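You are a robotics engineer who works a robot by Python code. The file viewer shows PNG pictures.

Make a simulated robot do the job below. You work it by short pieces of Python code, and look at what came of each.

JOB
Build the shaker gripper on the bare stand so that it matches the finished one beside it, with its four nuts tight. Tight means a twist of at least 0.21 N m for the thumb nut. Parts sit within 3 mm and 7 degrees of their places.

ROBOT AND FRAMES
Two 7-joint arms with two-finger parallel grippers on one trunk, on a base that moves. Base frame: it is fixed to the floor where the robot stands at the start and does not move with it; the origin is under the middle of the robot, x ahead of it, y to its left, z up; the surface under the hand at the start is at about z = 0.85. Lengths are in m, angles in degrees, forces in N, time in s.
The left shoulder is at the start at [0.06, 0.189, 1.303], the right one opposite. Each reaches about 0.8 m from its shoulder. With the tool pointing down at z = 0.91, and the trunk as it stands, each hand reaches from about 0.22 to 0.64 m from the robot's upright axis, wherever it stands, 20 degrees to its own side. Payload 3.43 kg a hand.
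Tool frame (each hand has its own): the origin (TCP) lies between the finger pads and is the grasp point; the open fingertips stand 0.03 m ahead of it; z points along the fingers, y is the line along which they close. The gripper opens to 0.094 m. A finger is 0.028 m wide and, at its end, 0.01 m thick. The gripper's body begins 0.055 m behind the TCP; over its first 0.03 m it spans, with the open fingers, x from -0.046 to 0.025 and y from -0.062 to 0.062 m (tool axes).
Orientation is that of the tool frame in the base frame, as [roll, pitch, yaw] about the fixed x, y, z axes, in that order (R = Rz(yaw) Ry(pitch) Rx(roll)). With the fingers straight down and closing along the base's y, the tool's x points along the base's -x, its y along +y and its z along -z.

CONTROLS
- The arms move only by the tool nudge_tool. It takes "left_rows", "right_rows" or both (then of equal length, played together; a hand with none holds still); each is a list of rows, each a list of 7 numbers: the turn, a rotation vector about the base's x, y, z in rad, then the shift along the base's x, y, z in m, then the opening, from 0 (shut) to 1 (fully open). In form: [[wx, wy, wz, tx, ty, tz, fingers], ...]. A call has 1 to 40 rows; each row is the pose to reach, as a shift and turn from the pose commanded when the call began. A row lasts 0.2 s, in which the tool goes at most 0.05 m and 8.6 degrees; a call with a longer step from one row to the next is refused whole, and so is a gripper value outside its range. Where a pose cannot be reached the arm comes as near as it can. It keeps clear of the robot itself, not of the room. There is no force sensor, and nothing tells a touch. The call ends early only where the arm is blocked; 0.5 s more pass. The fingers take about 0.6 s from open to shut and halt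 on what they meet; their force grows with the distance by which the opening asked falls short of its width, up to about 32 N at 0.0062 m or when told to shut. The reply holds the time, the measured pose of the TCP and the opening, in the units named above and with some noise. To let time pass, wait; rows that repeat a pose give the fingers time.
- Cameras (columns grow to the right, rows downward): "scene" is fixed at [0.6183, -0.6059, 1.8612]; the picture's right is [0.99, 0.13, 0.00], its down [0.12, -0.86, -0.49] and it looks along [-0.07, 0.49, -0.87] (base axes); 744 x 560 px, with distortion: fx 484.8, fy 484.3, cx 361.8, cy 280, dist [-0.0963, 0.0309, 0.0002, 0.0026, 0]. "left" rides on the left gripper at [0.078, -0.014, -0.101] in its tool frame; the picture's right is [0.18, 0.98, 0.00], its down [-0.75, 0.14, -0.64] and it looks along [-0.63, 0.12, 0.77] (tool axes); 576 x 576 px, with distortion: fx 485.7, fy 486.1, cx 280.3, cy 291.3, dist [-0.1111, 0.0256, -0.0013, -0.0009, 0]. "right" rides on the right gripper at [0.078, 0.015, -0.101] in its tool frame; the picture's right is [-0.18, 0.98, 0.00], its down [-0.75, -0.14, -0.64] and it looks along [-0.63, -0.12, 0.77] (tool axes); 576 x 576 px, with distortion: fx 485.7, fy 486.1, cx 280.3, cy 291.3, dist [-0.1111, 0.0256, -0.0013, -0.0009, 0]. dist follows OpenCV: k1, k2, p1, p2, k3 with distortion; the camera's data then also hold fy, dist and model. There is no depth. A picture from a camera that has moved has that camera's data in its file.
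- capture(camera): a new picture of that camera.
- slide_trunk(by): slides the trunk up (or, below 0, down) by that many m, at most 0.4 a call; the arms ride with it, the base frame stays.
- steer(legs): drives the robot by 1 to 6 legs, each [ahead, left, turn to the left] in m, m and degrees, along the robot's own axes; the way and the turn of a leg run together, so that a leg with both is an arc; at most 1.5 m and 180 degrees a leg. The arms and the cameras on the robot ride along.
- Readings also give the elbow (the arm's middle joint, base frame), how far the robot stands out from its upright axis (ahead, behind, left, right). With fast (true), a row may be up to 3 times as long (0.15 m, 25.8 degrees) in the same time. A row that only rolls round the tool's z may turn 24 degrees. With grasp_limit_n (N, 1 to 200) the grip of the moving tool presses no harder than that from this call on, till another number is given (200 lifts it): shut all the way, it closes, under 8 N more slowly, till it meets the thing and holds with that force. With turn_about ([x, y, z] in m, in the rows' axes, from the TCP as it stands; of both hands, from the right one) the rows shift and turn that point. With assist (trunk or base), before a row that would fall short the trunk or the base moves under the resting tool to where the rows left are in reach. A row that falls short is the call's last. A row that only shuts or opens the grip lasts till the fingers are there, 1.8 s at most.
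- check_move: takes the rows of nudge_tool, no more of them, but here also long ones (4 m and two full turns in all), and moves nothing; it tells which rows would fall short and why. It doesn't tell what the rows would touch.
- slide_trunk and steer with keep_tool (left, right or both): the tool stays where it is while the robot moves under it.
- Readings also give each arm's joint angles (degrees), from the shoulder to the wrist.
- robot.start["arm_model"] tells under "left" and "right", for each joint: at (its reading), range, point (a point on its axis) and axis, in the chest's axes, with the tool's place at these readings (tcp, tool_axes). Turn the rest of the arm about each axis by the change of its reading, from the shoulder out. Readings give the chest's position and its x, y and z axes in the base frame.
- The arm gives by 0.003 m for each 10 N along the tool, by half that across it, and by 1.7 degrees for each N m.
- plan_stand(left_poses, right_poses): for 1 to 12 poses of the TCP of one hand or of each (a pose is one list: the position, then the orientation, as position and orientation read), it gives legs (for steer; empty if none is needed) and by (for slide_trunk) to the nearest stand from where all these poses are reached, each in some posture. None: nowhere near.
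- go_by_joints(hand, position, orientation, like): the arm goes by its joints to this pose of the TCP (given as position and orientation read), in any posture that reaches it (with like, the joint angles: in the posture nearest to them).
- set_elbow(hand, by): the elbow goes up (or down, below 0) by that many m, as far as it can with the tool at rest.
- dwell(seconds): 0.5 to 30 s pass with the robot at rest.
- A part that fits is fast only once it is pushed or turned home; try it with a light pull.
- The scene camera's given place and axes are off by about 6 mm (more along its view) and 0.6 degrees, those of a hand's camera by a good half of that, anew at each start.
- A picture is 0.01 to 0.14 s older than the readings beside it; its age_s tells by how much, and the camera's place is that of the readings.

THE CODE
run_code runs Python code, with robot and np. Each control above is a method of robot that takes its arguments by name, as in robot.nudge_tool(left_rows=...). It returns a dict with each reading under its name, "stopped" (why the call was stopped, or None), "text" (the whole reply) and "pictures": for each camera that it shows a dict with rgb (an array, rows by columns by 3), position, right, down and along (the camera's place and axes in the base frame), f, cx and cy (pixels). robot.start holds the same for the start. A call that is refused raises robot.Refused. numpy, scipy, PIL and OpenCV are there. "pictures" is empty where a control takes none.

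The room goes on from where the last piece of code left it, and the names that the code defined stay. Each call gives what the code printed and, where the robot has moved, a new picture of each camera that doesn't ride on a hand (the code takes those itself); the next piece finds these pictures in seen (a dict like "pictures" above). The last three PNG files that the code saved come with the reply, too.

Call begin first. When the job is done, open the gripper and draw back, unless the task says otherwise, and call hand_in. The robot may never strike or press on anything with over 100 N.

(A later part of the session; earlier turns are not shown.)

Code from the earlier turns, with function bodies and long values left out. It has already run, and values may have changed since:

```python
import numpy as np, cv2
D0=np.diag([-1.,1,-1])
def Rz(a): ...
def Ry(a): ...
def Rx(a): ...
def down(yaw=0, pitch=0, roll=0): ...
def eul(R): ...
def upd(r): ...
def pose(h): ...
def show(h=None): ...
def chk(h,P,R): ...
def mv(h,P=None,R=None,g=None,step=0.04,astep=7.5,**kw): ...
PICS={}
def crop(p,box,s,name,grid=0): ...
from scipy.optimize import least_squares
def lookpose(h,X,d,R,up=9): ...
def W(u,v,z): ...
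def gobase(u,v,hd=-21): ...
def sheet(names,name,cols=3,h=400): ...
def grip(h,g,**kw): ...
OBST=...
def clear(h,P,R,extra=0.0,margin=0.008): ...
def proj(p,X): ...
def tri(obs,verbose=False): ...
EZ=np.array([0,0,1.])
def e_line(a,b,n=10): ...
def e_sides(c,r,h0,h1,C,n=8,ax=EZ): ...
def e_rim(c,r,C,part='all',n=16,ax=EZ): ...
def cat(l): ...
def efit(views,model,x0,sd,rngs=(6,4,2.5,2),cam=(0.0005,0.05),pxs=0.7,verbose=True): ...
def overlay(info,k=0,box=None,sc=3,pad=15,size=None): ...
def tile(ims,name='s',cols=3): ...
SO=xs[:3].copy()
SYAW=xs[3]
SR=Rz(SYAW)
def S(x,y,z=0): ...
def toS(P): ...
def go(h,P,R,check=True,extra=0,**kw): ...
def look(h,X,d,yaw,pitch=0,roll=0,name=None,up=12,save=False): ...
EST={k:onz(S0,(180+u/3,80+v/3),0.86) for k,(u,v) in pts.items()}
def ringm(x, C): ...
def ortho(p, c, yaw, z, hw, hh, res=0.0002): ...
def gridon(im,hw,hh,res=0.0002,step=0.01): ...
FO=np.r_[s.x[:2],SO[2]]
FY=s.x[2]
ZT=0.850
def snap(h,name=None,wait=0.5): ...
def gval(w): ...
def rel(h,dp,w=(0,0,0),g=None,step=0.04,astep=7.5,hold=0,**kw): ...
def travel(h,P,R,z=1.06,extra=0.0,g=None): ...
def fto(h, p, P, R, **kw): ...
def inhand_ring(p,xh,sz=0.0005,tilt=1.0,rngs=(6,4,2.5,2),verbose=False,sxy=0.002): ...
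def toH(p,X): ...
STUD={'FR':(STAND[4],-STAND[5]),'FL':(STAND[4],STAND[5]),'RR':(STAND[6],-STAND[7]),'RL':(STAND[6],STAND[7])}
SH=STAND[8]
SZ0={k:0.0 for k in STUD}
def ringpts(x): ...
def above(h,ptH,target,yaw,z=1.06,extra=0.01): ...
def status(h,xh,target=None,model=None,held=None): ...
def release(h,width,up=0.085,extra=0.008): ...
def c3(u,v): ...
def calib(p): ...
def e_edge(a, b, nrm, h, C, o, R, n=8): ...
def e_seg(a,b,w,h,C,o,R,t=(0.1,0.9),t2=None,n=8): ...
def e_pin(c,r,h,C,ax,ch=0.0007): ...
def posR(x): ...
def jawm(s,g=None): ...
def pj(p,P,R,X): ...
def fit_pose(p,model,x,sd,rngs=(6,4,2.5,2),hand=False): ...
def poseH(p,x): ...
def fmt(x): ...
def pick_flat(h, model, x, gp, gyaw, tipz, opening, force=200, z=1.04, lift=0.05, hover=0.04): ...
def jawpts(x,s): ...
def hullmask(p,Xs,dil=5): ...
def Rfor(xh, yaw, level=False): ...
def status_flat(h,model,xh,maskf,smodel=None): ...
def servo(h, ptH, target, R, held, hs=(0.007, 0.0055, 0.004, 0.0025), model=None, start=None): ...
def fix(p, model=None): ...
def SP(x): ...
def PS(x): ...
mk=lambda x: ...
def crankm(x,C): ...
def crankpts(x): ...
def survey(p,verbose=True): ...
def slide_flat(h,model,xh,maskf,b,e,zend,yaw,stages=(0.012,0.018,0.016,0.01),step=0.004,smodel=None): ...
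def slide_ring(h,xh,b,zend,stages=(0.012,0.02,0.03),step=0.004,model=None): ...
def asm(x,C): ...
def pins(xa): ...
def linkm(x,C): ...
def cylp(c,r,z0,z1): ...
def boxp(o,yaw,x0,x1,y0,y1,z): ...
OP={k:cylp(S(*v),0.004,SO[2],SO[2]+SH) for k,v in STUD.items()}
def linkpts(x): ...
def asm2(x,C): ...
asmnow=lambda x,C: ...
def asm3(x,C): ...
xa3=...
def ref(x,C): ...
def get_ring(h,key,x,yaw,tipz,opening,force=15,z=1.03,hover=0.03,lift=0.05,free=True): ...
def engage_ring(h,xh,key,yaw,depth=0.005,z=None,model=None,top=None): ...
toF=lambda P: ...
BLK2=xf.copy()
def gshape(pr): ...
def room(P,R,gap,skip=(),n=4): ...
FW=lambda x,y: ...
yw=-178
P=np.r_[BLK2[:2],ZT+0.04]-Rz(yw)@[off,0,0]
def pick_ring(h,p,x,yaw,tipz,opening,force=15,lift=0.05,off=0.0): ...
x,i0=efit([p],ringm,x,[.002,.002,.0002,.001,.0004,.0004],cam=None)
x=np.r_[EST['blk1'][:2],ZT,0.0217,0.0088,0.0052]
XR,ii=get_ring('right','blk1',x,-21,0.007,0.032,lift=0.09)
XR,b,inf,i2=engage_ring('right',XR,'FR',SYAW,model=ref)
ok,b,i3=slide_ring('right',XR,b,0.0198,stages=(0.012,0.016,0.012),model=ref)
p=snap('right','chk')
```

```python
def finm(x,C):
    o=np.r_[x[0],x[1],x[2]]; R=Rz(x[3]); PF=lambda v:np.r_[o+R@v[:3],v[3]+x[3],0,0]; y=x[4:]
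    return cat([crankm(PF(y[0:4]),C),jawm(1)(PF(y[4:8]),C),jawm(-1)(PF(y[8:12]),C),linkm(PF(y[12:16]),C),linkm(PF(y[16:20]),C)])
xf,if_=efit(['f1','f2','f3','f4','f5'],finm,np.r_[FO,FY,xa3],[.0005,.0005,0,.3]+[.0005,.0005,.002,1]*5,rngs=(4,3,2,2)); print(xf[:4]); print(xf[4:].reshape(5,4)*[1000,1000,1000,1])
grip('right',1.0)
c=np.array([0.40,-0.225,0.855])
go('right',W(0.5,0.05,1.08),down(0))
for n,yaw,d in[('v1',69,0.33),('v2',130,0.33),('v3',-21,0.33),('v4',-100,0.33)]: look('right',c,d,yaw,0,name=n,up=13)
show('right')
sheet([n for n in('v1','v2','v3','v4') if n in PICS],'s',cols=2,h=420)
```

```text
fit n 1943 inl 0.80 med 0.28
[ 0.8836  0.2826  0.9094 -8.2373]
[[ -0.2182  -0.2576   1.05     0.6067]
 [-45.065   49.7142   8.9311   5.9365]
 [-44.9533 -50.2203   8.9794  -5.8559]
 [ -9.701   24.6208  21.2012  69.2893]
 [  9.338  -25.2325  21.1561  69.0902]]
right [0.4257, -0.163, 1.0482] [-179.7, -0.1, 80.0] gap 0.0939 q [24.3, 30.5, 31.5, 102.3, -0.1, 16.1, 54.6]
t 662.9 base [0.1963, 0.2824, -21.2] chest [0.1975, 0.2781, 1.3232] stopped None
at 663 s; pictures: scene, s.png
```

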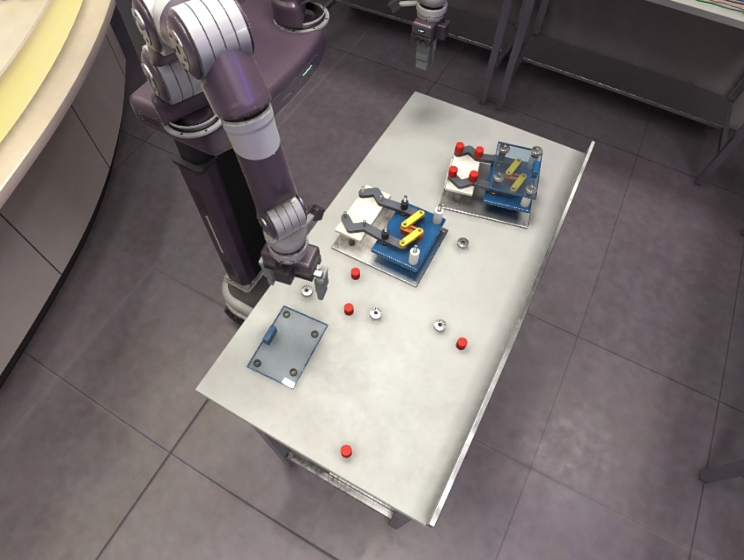

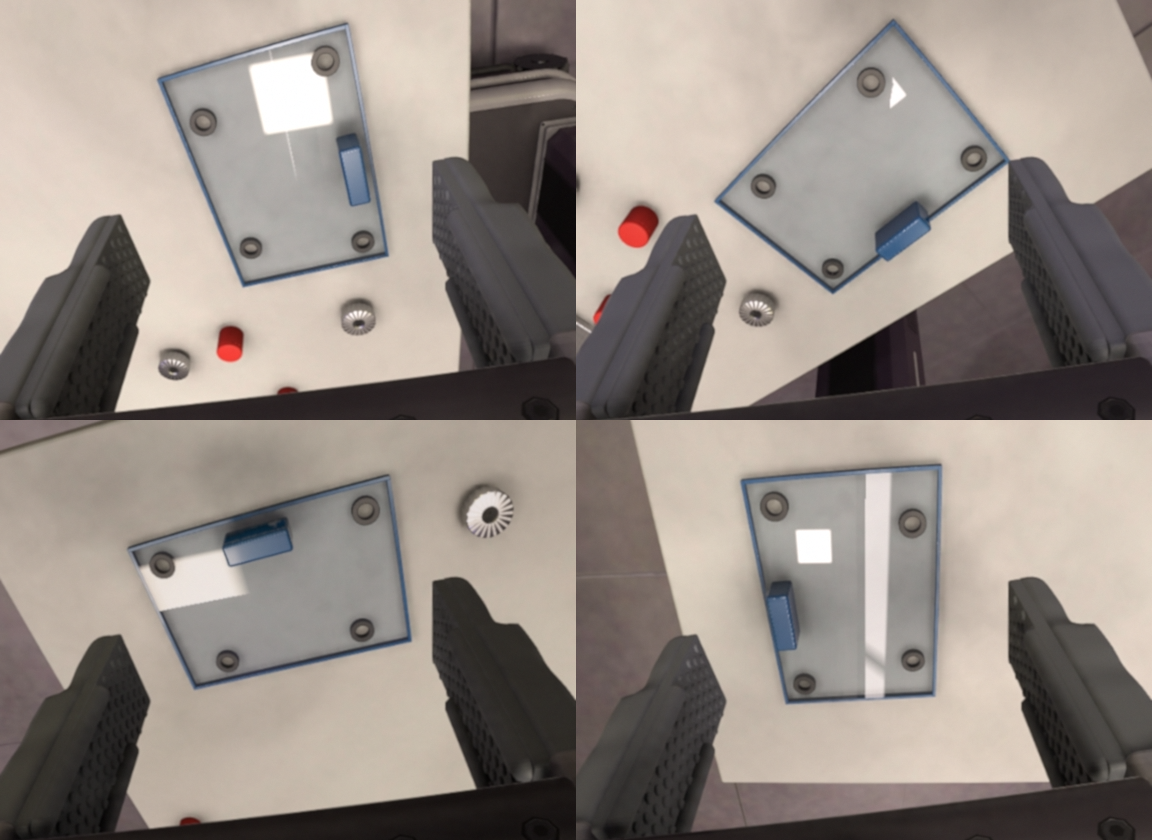

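```python
hRL=tri([('v1',(325,61)),('v2',(973-576,157)),('v3',(161,565-420)),('v4',(804-576,684-420))],1)
hRR=tri([('v1',(362,241)),('v2',(832-576,268)),('v3',(365,510-420)),('v4',(774-576,506-420))],1)
hFL=tri([('v1',(203,121)),('v2',(871-576,81)),('v3',(227,661-420)),('v4',(912-576,660-420))],1)
hFR=tri([('v1',(250,247)),('v2',(763-576,186)),('v3',(361,629-420)),('v4',(912-576,523-420))],1)
tb=tri([('v1',(355,176)),('v2',(905-576,237)),('v3',(258,549-420)),('v4',(779-576,622-420))],1)
src=np.array([STUD[k] for k in('RL','RR','FL','FR')]); dst=np.array([hRL,hRR,hFL,hFR])[:,:2]
s=least_squares(lambda x:(src@Rz(x[2])[:2,:2].T+x[:2]-dst).ravel(),[0.39,-0.22,160]); print(s.x,s.fun*1000); XC=np.r_[s.x[:2],ZT,s.x[2],0,0]; print((tb-XC[:3])@Rz(XC[3]))
tile([gridon(ortho(n,XC,XC[3],hRL[2],.07,.09),.07,.09) for n in('v1','v4')])
```

```text
[ 0.338  -0.2772  0.8526] [[-0.3, -0.9], [-0.0, 0.3], [1.0, 0.1], [-0.2, 0.3]]
[ 0.3754 -0.1507  0.8521] [[0.4, 0.0], [-0.7, -0.3], [-0.2, -0.0], [-0.3, 0.4]]
[ 0.4208 -0.2851  0.8522] [[0.1, 0.1], [-0.8, -0.3], [-0.2, -0.3], [-0.2, 0.4]]
[ 0.4491 -0.1893  0.852 ] [[0.7, 0.2], [-0.7, -1.1], [0.3, 0.5], [-1.1, 0.4]]
[ 0.3533 -0.2132  0.8761] [[0.4, -0.5], [-2.7, 1.0], [-1.7, -2.4], [1.7, 1.5]]
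[  0.3921  -0.2245 163.5132] [-0.1042  0.115  -0.1341 -0.1122  0.1001  0.0386  0.1381 -0.0415]
[0.0403 0.0002 0.0261]
at 663 s; pictures: s.png
```

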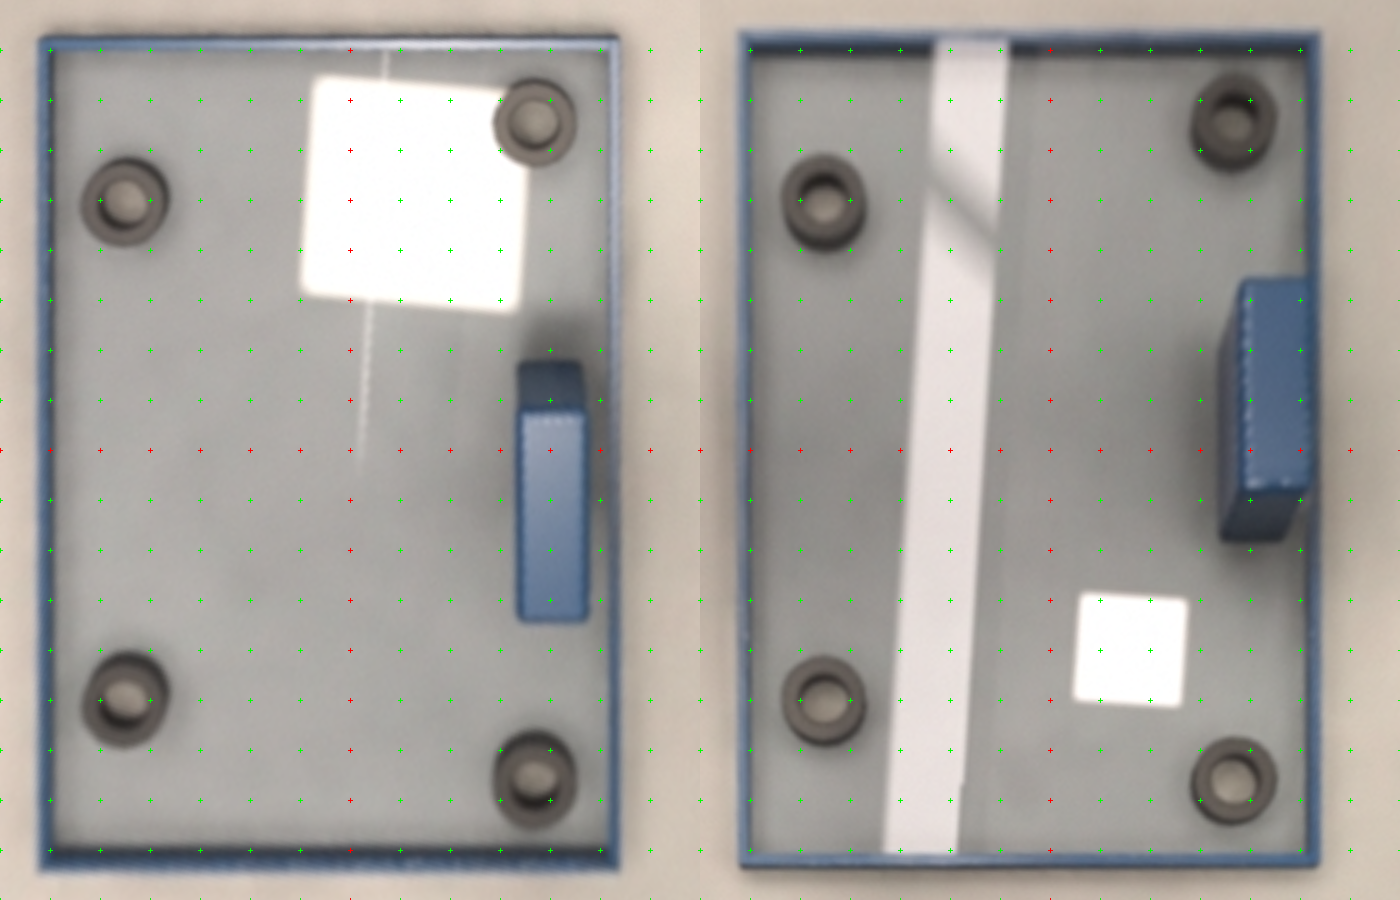

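```python
VG=np.array([-0.062,0.054,0.083,0.0045,0.0083,0.005,0.0335,0.047,0.019,0.026,0.0045])
def coverm(x,C):
    q=x[6:] if len(x)>6 else VG; o=np.array(x[:3]); R=posR(x); ax=R[:,2]; x0,x1,w,h,Ro,ri,t0,t1,tw,th,hb=q; E=[]
    for v in STUD.values():
        c=o+R@np.r_[v,0]; E+=[e_rim(c+ax*hb,Ro,C,'far',9,ax),e_rim(c,Ro,C,'near',8,ax),e_rim(c+ax*hb,ri,C,'near',8,ax),e_rim(c+ax*0.0002,ri,C,'far',6,ax)]
    for a,b,nr in[((x0+.004,w),(x1-.004,w),(0,1)),((x0+.004,-w),(x1-.004,-w),(0,-1)),((x0,-w+.004),(x0,w-.004),(-1,0)),((x1,-w+.004),(x1,w-.004),(1,0))]:
        A=o+R@np.r_[a,0]; B_=o+R@np.r_[b,0]; up=ax*h*(1 if (C-A)@(R@np.r_[nr,0])<0 else 0); E.append(e_line(A+up,B_+up,24))
    T3=lambda a,b,z=th:o+R@np.array([a,b,z])
    E+=[e_line(T3(t0,-tw*.85),T3(t0,tw*.85),8),e_line(T3(t1,-tw*.85),T3(t1,tw*.85),8),e_line(T3(t0+.002,tw),T3(t1-.002,tw),4),e_line(T3(t0+.002,-tw),T3(t1-.002,-tw),4)]
    return cat(E)
xc_,ic=efit(['v1','v2','v3','v4'],coverm,np.r_[XC,VG],[.001,.001,.0002,.5,0,0]+[.001]*11,rngs=(3,2.5,2,1.5)); print(xc_); VG=xc_[6:].copy(); XC=xc_[:6].copy()
gx=(VG[6]+VG[7])/2
Pg=XC[:3]+Rz(XC[3])@[gx,0,0.038]; print(room(Pg,down(XC[3]-90),0.03))
Rp=down(SYAW-90); print(room(S(gx,0,0.0412+0.038),Rp,0.024))
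print(robot.plan_stand(right_poses=[[*map(float,Pg),*map(float,eul(down(XC[3]-90)))],[*map(float,S(gx,0,0.08)),*map(float,eul(Rp))],[*map(float,S(gx,0,0.14)),*map(float,eul(Rp))]])['text'])
XV,ii=pick_flat('right',coverm,XC,(gx,0),-90,0.008,0.03,z=1.0,hover=0.05,lift=0.04); show('right')
tile([overlay(ii[0],box=(0,0,576,420),sc=1.5),overlay(ii[-1],box=(0,0,576,420),sc=1.5)])
```

```text
fit n 935 inl 0.96 med 0.12
[  0.3921  -0.2242   0.85   163.5405   0.       0.      -0.0621   0.0543   0.0832   0.0031   0.0085   0.0044   0.0335   0.0461   0.0192   0.0281   0.0039]
[('nut1', 107.5), ('red2', 141.9), ('nut2', 189.3), ('red1', 202.6)]
[('cR', 14.2), ('LK2', 20.2), ('LK1', 30.4), ('cF', 36.9)]
legs: [[0.075, 0.0, 0.0]]
by: 0.0
seen [ 392.72 -223.97  850.28] mm [163.66   0.     0.  ] deg 132 0.87
at grasp [ 0.355  -0.213   0.8885] [ -0.09 -39.82 -38.23] mm [89.98 -0.14  0.05] deg off [-0.07 -0.02 -0.  ] 0.80
shut 0.0134 [ -0.16 -40.51 -38.51] mm [89.96 -0.11  0.22] deg 0.74
lifted 0.0134 [ -0.16 -40.44 -38.56] mm [89.96  0.12  0.44] deg 0.88 [0.0001 0.0001 0.0002 0.0569 0.1846 0.1903]
right [0.3543, -0.2141, 0.9277] [-179.6, 0.2, -106.4] gap 0.0134 q [39.0, 49.2, 38.8, 86.8, 4.2, 5.1, -138.0]
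t 675.1 base [0.1963, 0.2824, -21.2] chest [0.1973, 0.2776, 1.3232] stopped None
at 675 s; pictures: scene, s.png
```

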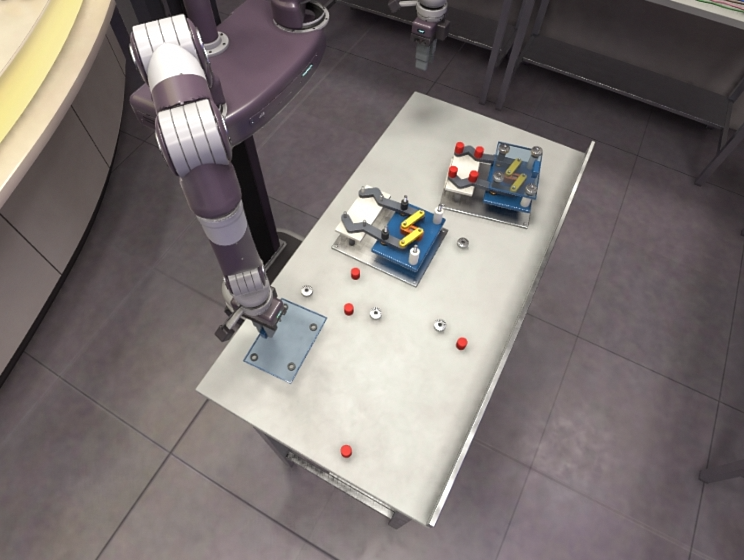

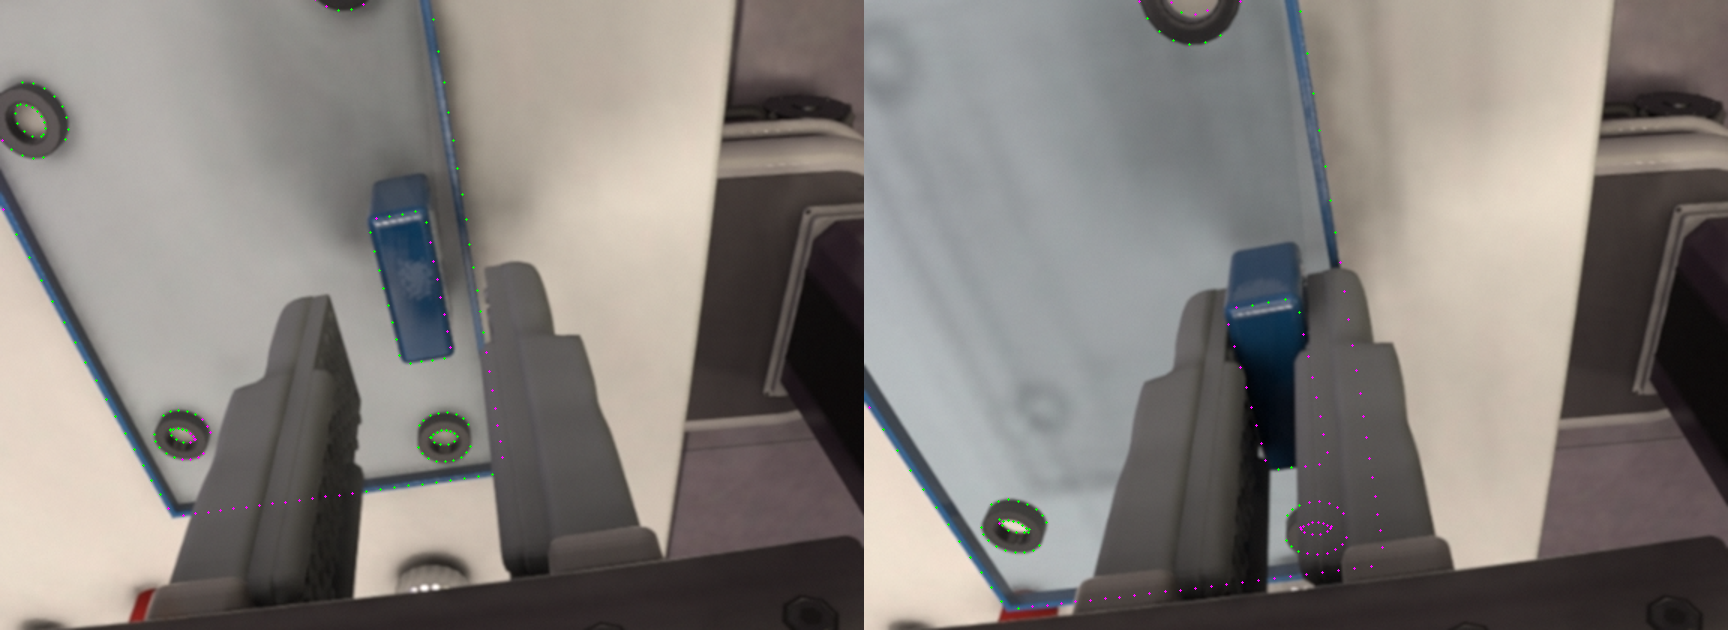

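```python
def coverpts(x):
    o=np.array(x[:3]); R=posR(x); out=[ringpts(np.r_[o+R@np.r_[v,0],0.004,0.0085]) for v in STUD.values()]
    out.append(np.array([o+R@[a,b,z] for a in(VG[6],VG[7]) for b in(-VG[8],VG[8]) for z in(0,VG[9])]))
    cs=[(VG[0],-VG[2]),(VG[1],-VG[2]),(VG[1],VG[2]),(VG[0],VG[2])]
    for k in range(4):
        a=np.array(cs[k]); b=np.array(cs[(k+1)%4])
        for t in np.arange(0,1,0.125): out.append(np.array([o+R@np.r_[(a+(b-a)*tt)*f_,z] for tt in(t,t+0.125) for z in(0,0.004) for f_ in(1,0.96)]))
    return out
def ref2(x,C):
    E=[ref(None,C)]
    for k,v in STUD.items():
        r=0.0103 if k[0]=='R' else 0.0088; c=S(*v); E+=[e_rim(c+EZ*0.0412,r,C,'near',10),e_sides(c,r,0.024,0.039,C,4)]
    return cat(E)
rel('right',[0,0,0.13],step=0.02)
assert go('right',W(0.53,0.04,1.07),down(0),extra=0.01,astep=5)
assert go('right',W(0.58,0.08,1.07),down(SYAW-90),extra=0.01,astep=5)
gobase(0.19,0.33)
R=Rfor(XV,SYAW); tg=S(-0.004,0,SH); ptV=XV[:3]+posR(XV)@[-0.004,0,0]
assert travel('right',tg+EZ*0.012-R@D0@ptV,R,z=1.06,extra=0.01)
x2,b,e,i2,inf=status_flat('right',coverm,XV,coverpts,ref2); show('right')
tile([overlay(i2,box=(0,0,576,420),sc=1.5),overlay(inf,box=(0,0,576,420),sc=1.5)])
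```

```text
base (array([0.194 , 0.3281]), -21.2) None
in hand [  0.1  -40.51 -38.59] mm [90.1   0.13  0.27] deg 0.75 | in S [ 2.54 -0.11 76.21] [0.47 0.24 0.3 ] gap 0.0134 fit 194 0.77
right [0.6775, 0.0605, 1.0236] [-180.0, -0.1, 70.3] gap 0.0134 q [-24.1, 38.9, 31.6, 87.6, 0.4, 21.8, 112.2]
t 690.9 base [0.2985, 0.2369, -21.2] chest [0.2958, 0.238, 1.3235] stopped None
at 691 s; pictures: scene, s.png
```

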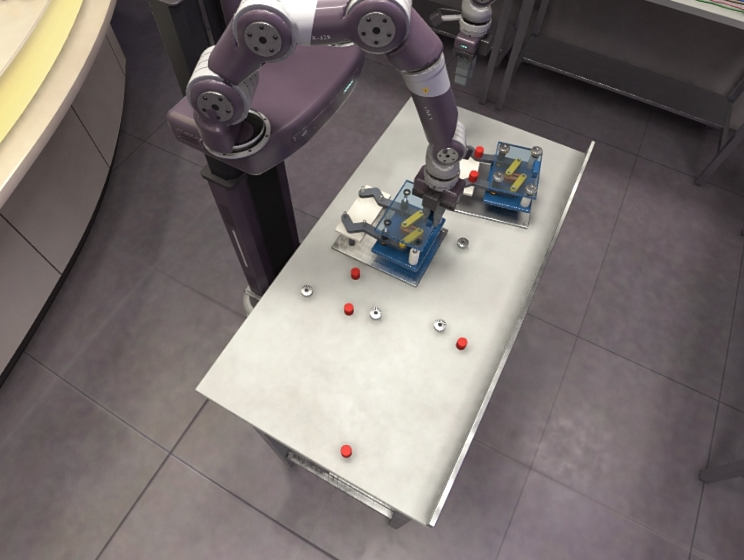

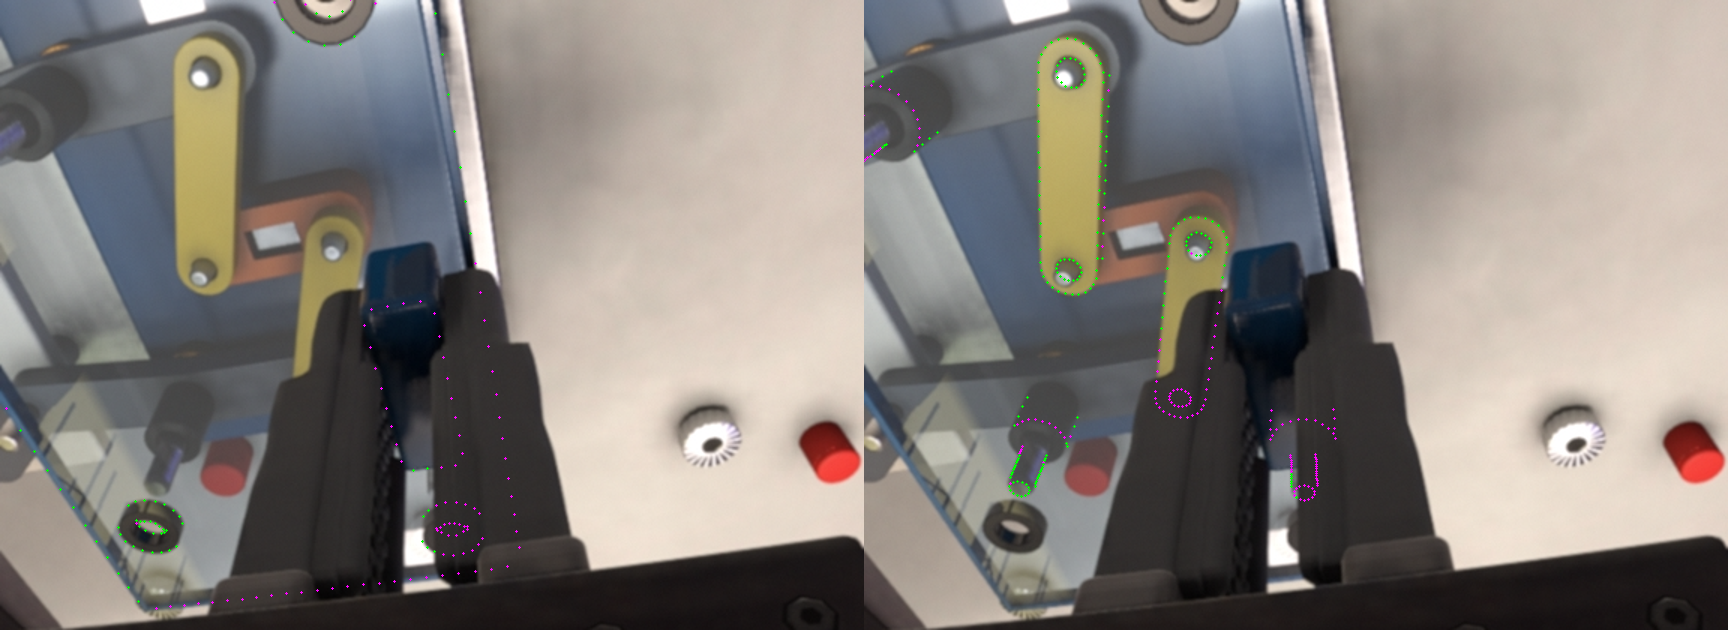

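```python
tgt=S(-0.012,0.0,0.06)
for yaw,pit,d in[(-45,10,0.32),(-55,15,0.32),(-60,20,0.32),(-70,25,0.33)]:
    R_=down(yaw,pit); P_=lookpose('left',tgt,d,R_,13); print(yaw,pit,toS(P_).round(3),toS(pose('right')[0]).round(3),chk('left',P_,R_)['text'][:120],clear('left',P_,R_))
```

```text
-45 10 [-0.109  0.029  0.237] [0.043 0.    0.114] every row is in reach set()
-55 15 [-0.115  0.054  0.228] [0.043 0.    0.114] left hand would fall short: row 6, 7 (row 6: the arm would meet the robot's body; short by 0.024 m and 3.0 degrees; the  set()
-60 20 [-0.121  0.072  0.217] [0.043 0.    0.114] left hand would fall short: row 4, 5, 6 (row 4: the arm would meet the robot's body; short by 0.022 m and 3.0 degrees; t set()
-70 25 [-0.121  0.105  0.212] [0.043 0.    0.114] left hand would fall short: row 5, 6, 7 (row 5: the arm would meet the robot's body; short by 0.037 m and 7.0 degrees; t set()
at 691 s; pictures: scene
```

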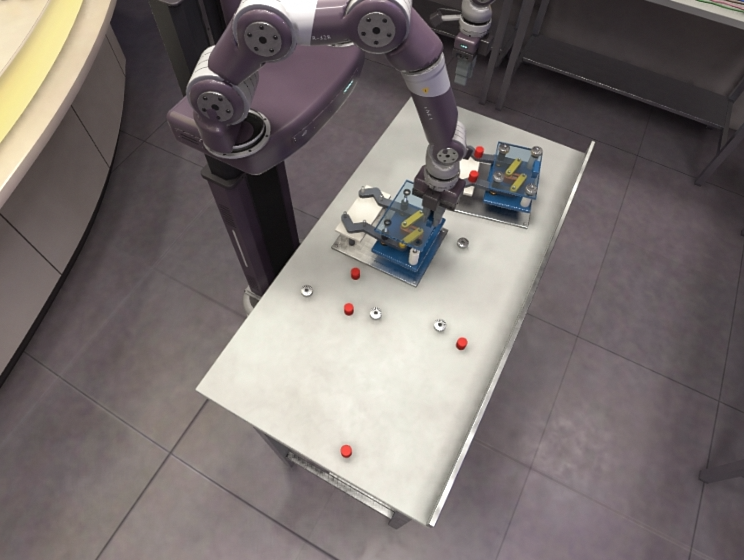

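```python
rel('right',[0,0,0.012]); grip('left',1.0)
pl=look('left',S(-0.02,0.005,0.06),0.29,-58,5,up=13,name='ob'); show()
def obs_cover(xS,pl=None):
    pl=pl or snap('left',wait=0)
    m=lambda x,C:cat([coverm(PS(x),C),ref2(None,C)])
    x,i_=efit([pl],m,xS,[.0015,.0015,.0005,.5,.3,.3],rngs=(4,3,2,1.5),verbose=False); print('left sees cover',fmt(x),'sd',(i_['sd'][:3]*1000).round(2),i_['n'],'%.2f'%i_['inl']); return x,i_
x2,b,e,i2,inf=status_flat('right',coverm,XV,coverpts,ref2)
xo,io=obs_cover(np.r_[b/1000,e])
tile([overlay(io,box=(60,0,540,420),sc=2.4)])
```

```text
left [0.5738, 0.1366, 1.1304] [179.6, 4.9, 121.9] gap 0.0939 q [-37.9, -3.5, 51.1, 106.8, -1.4, 20.7, 2.5]
right [0.6768, 0.0592, 1.0343] [-180.0, -0.1, 70.3] gap 0.0134 q [-24.1, 37.2, 31.2, 88.6, 0.4, 22.9, 112.3]
t 696.3 base [0.2985, 0.2369, -21.2] chest [0.2971, 0.2373, 1.3231] stopped None
in hand [  0.13 -40.52 -38.62] mm [90.12  0.06  0.21] deg 0.72 | in S [ 1.89 -0.87 87.46] [0.47 0.24 0.18] gap 0.0134 fit 191 0.74
left sees cover [ 2.37 -0.85 87.44] mm [ 0.4   0.01 -0.12] deg sd [0.16 0.09 0.24] 511 0.90
at 697 s; pictures: scene, s.png
```

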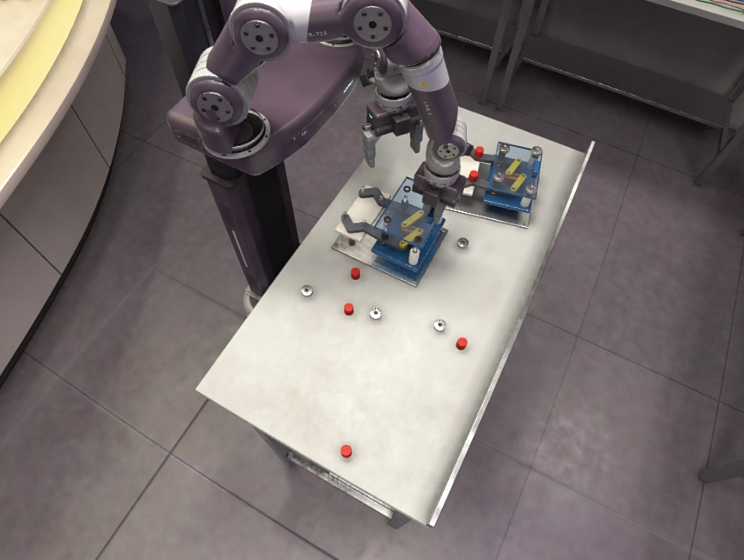

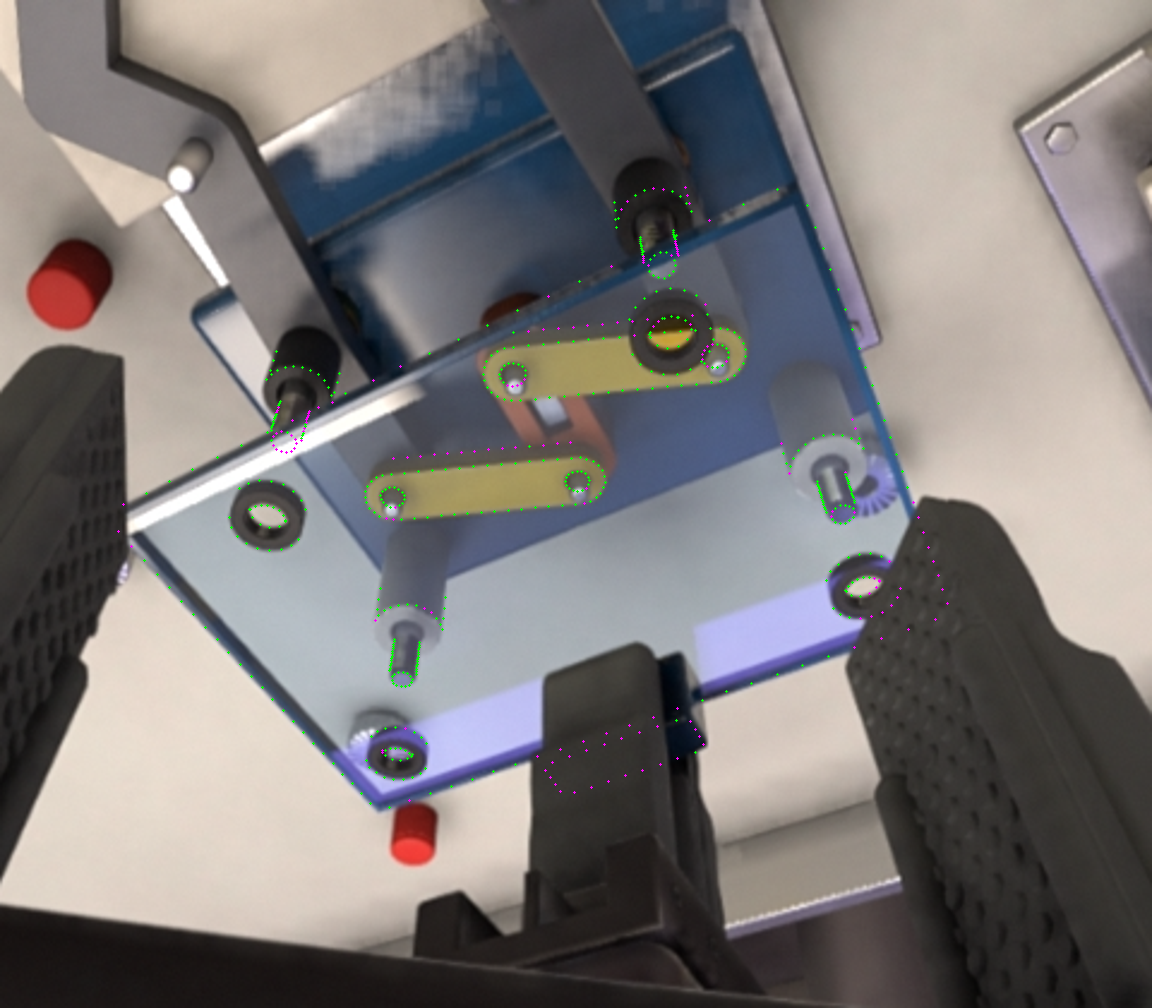

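```python
def cover_state():
    x2,b,e,i2,inf=status_flat('right',coverm,XV,coverpts,ref2)
    xo,io=obs_cover(np.r_[b/1000,e]); return np.r_[0.65*xo[:3]+0.35*b/1000,0.7*xo[3:]+0.3*e],io
def cover_step(st,z,k=1.0,kw=1.0):
    w=-np.radians([st[4]*0.5,st[5]*0.5,st[3]])*kw; w=SR@w; P,Rt=pose('right')
    d=SR@np.array([-st[0]*k,-st[1]*k,z-st[2]])-np.cross(w,Rt@D0@ptV); return rel('right',d,w,step=0.004)
st=np.r_[xo]
for z,k in[(0.074,1),(0.070,0.8),(0.0675,0.6),(0.065,0.5)]:
    cover_step(st,z,k,k); st,io=cover_state(); print('  ->',fmt(st))
tile([overlay(io,box=(60,0,540,420),sc=2)])
```

```text
in hand [  0.2  -40.63 -38.74] mm [90.17 -0.01  0.21] deg 0.77 | in S [-1.33  0.53 74.8 ] [0.07 0.14 0.27] gap 0.0134 fit 176 0.74
left sees cover [-0.96  0.42 74.66] mm [-0.05  0.06 -0.04] deg sd [0.16 0.09 0.25] 492 0.91
  -> [-1.09  0.46 74.71] mm [-0.02  0.08  0.05] deg
in hand [  0.23 -40.64 -38.8 ] mm [90.16 -0.11  0.14] deg 0.78 | in S [-0.33  0.04 70.43] [0.06 0.06 0.23] gap 0.0134 fit 165 0.76
left sees cover [ 0.08 -0.01 70.37] mm [-0.04  0.05 -0.09] deg sd [0.16 0.09 0.25] 482 0.93
  -> [-0.07  0.01 70.39] mm [-0.01  0.05  0.01] deg
in hand [  0.21 -40.6  -38.76] mm [90.15 -0.15  0.12] deg 0.73 | in S [-0.15 -0.04 67.68] [0.05 0.04 0.2 ] gap 0.0134 fit 155 0.76
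left sees cover [ 0.07 -0.12 67.7 ] mm [-0.    0.13 -0.02] deg sd [0.16 0.09 0.25] 491 0.91
  -> [-0.01 -0.09 67.69] mm [0.01 0.1  0.05] deg
in hand [  0.2  -40.64 -38.73] mm [90.16 -0.01  0.24] deg 0.70 | in S [-0.38  0.34 65.41] [0.03 0.22 0.34] gap 0.0134 fit 148 0.74
left sees cover [-0.04  0.31 65.5 ] mm [-0.01  0.16 -0.1 ] deg sd [0.16 0.09 0.25] 483 0.91
  -> [-0.16  0.32 65.47] mm [-0.    0.18  0.03] deg
at 703 s; pictures: scene, s.png
```

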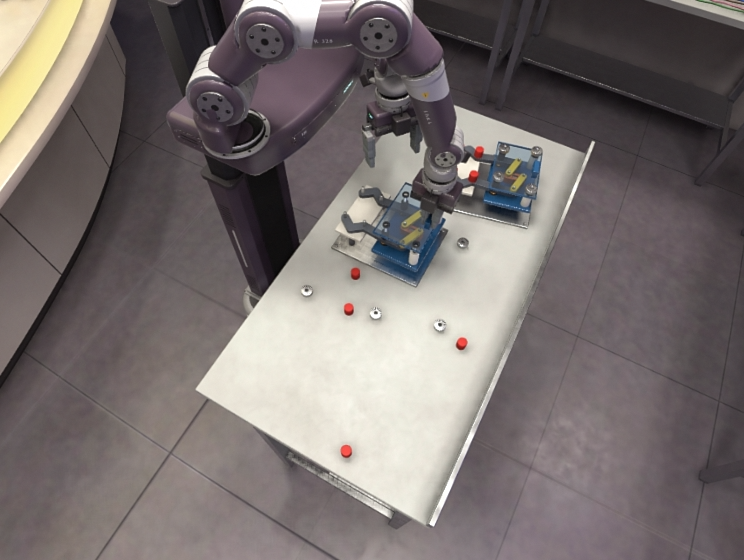

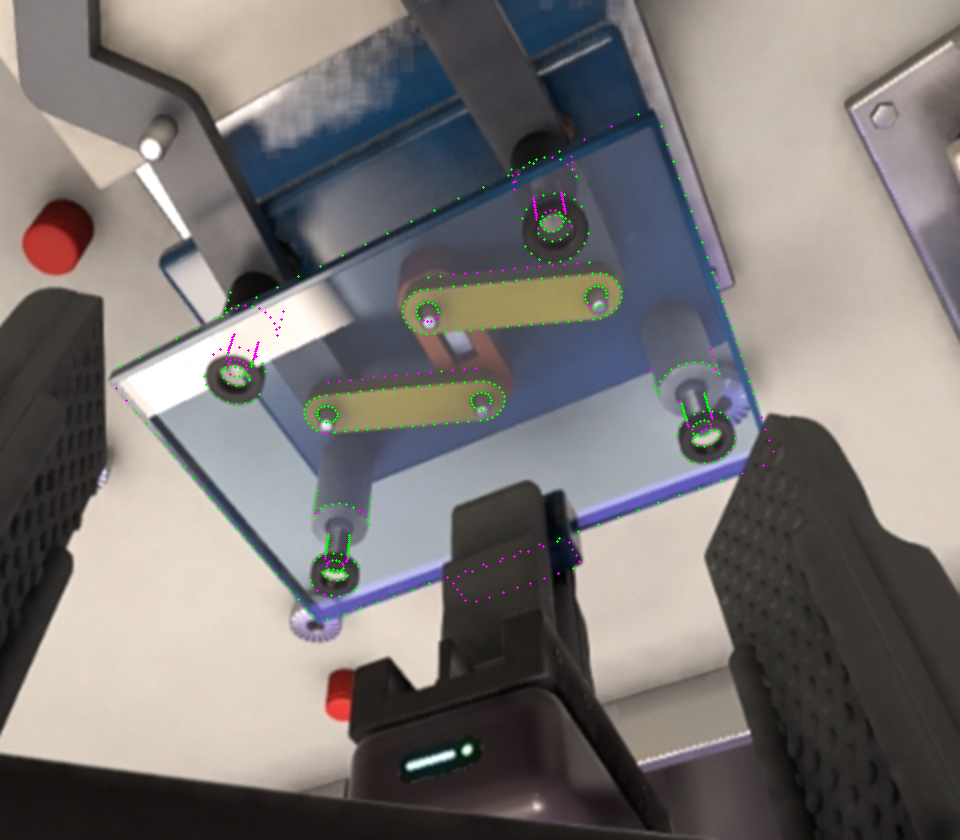

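```python
ok=True
for z in(0.059,0.053,0.046,0.0418):
    cover_step(st,z,0.3,0); st,io=cover_state(); print('  ->',fmt(st))
    if st[2]-z>0.0018 or abs(st[4:]).max()>1.0: ok=False; print('HELD UP'); break
tile([overlay(io,box=(60,0,540,420),sc=2)])
```

```text
in hand [  0.11 -40.68 -38.59] mm [90.11  0.01  0.41] deg 0.81 | in S [-0.39  0.27 58.67] [0.01 0.22 0.48] gap 0.0134 fit 129 0.72
left sees cover [-0.08  0.02 58.78] mm [0.03 0.21 0.12] deg sd [0.16 0.09 0.26] 485 0.91
  -> [-0.19  0.11 58.74] mm [0.03 0.22 0.22] deg
in hand [  0.2  -40.71 -38.74] mm [90.08 -0.13  0.35] deg 0.75 | in S [-0.57  0.25 52.9 ] [-0.    0.09  0.34] gap 0.0134 fit 118 0.68
left sees cover [-0.12  0.16 53.11] mm [-0.    0.15 -0.1 ] deg sd [0.16 0.09 0.26] 475 0.92
  -> [-0.28  0.19 53.04] mm [-0.    0.13  0.04] deg
in hand [  0.1  -40.69 -38.56] mm [90.1  -0.01  0.41] deg 0.69 | in S [-0.48  0.44 45.79] [-0.04  0.19  0.48] gap 0.0134 fit 123 0.71
left sees cover [-0.28  0.18 46.08] mm [-0.02  0.2   0.08] deg sd [0.17 0.09 0.28] 490 0.88
  -> [-0.35  0.27 45.97] mm [-0.02  0.2   0.2 ] deg
in hand [  0.03 -39.82 -38.31] mm [89.62  0.07  0.72] deg 0.80 | in S [ 0.58 -0.18 42.95] [-0.5   0.16  0.83] gap 0.0134 fit 111 0.73
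left sees cover [-0.08 -0.21 43.44] mm [-0.02  0.1   0.22] deg sd [0.16 0.09 0.27] 513 0.92
  -> [ 0.15 -0.2  43.27] mm [-0.16  0.12  0.4 ] deg
at 708 s; pictures: scene, s.png
```

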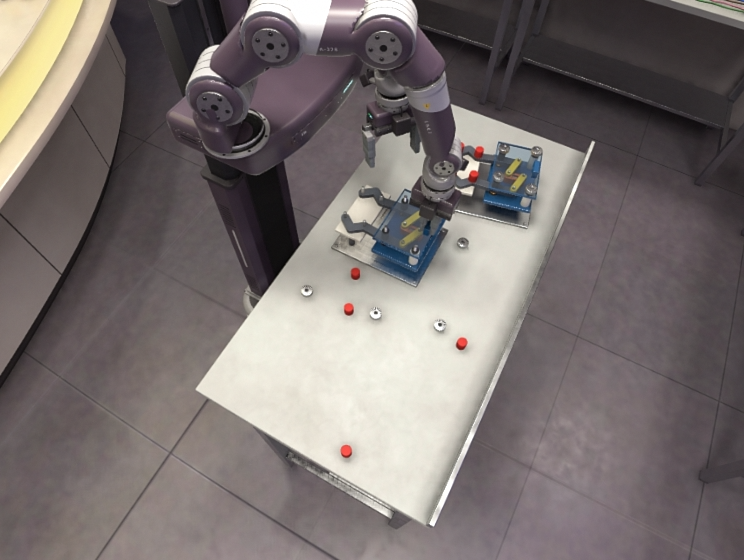

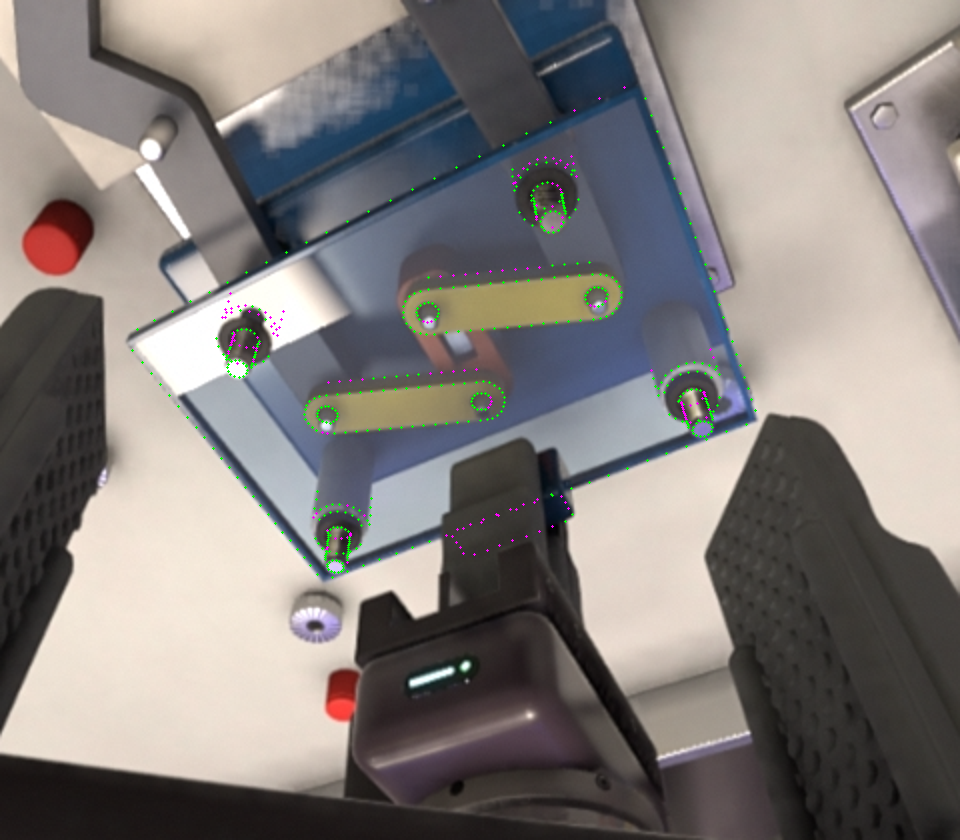

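```python
grip('right',gval(0.024)); upd(robot.dwell(seconds=0.5)); xo,io=obs_cover(st)
rel('right',[0,0,0.06],step=0.012); xo,io=obs_cover(xo); XCOV=xo.copy()
for k in SZ0: SZ0[k]=0.047
OP['cover']=np.vstack([boxp(SO,SYAW,-0.063,0.0545,-0.084,0.084,SO[2]+0.047)]+[boxp(SO,SYAW,0.033,0.047,-0.02,0.02,SO[2]+z) for z in(0.055,0.063,0.071)]); OBST['stand']=OBST['stand'][:3]+(0.982,)
go('left',W(0.50,0.68,1.13),down(-21))
xf_,i_=efit(['f1','f2','f3','f4'],lambda x,C:coverm(np.r_[xf[:2],x[0]+SO[2],xf[3],0,0],C),[0.043],[0.002],rngs=(4,3,2)); print('finished cover z',xf_)
go('right',W(0.68,0.15,1.06),down(-21),g=1.0)
n3=EST['nut3']
look('right',n3,0.20,-21,0,name='n1',up=14); look('right',n3+EZ*0.0,0.23,50,0,name='n2',up=14)
R_=down(40,38); P_=lookpose('right',n3,0.26,R_,22); print(P_,room(P_,R_,0.094))
tile([np.array(crop(n,tuple((np.r_[proj(n,n3)-50,proj(n,n3)+50]).astype(int)),6,None)) for n in('n1','n2')])
```

```text
left sees cover [-0.24 -0.19 43.61] mm [-0.01  0.13  0.09] deg sd [0.16 0.09 0.27] 496 0.92
left sees cover [-0.26 -0.15 43.6 ] mm [ 0.    0.1  -0.05] deg sd [0.17 0.09 0.27] 523 0.88
fit n 594 inl 0.72 med 0.40
finished cover z [0.043]
[ 0.6585 -0.1883  0.9834] [('nut2', 93.8), ('cover', 104.9), ('red3', 115.3), ('RR', 117.2)]
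at 720 s; pictures: scene, s.png
```

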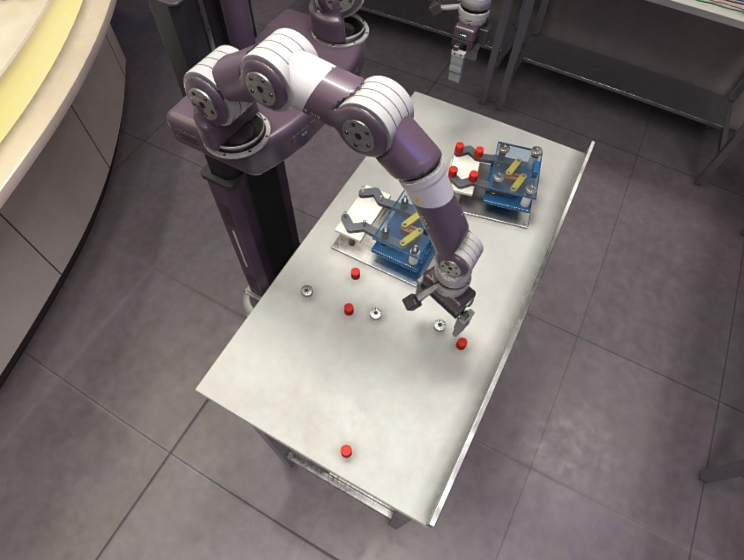

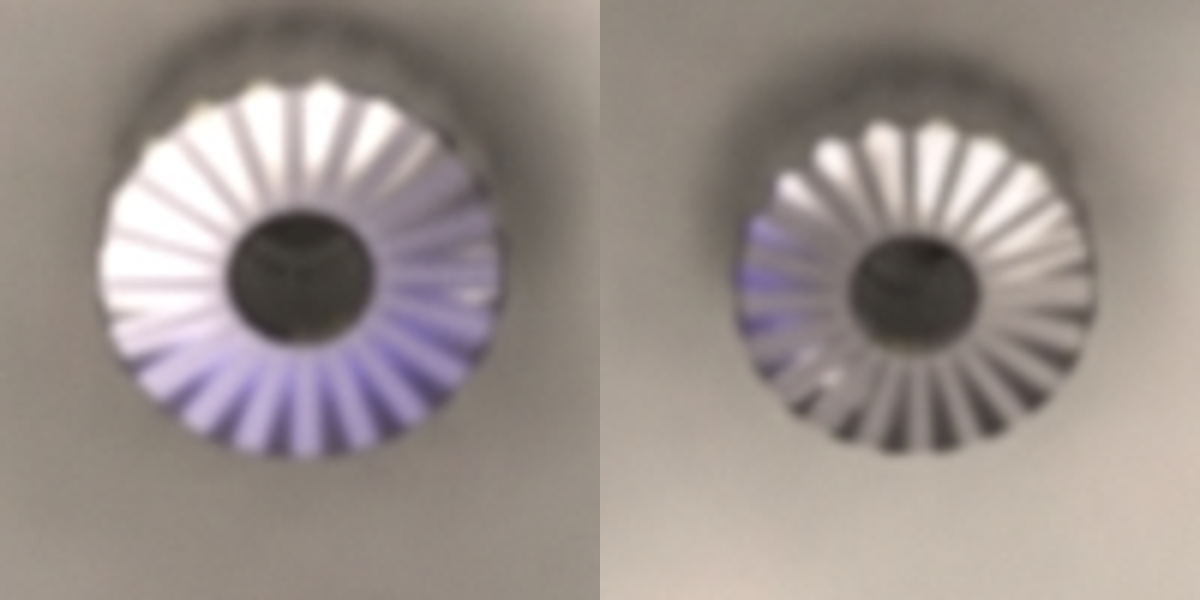

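```python
look('right',n3,0.24,40,42,name='n3',up=22); show('right')
def nutm(x,C):
    # x,y,z0,h,R,rh,tx,ty : knurled head only at its top face and flanks
    ax=(Rx(x[6])@Ry(x[7])@EZ) if len(x)>6 else EZ; c=np.array(x[:3]); t=c+ax*x[3]
    return cat([e_rim(t,x[4],C,'far',22,ax),e_sides(c,x[4],x[3]-0.007,x[3]-0.001,C,4,ax),e_rim(t,x[5],C,'all',24,ax)])
X=tri([('n1',proj('n1',n3)),('n2',proj('n2',n3))]); V=[n for n in('n1','n2','n3','m1','c7','c11') if n in PICS]
xn,i_=efit(V,nutm,[n3[0],n3[1],ZT,0.0145,0.013,0.0047],[.002,.002,0,.002,.001,.0005],rngs=(6,4,3,2)); print(xn)
def zoom(n,X,r,s): 
    u=proj(n,X); return np.array(crop(n,tuple(np.r_[u-r,u+r].round().astype(int)),s,None))
tile([overlay(i_,0,size=560),np.ascontiguousarray(zoom('n3',n3-EZ*0.007,40,7)[::-1,::-1]),np.ascontiguousarray(zoom('f5',FO+Rz(FY)@[.037,.066,.054],40,7)[::-1,::-1])])
```

```text
right [0.666, -0.1805, 0.9661] [-179.5, 42.1, -139.8] gap 0.0935 q [26.9, 53.8, 46.5, 57.0, 68.8, 46.0, -148.3]
t 722.4 base [0.2985, 0.2369, -21.2] chest [0.2952, 0.2364, 1.3236] stopped None
fit n 303 inl 0.81 med 0.27
[ 0.7262 -0.1302  0.85    0.0147  0.0134  0.005 ]
at 722 s; pictures: scene, s.png
```

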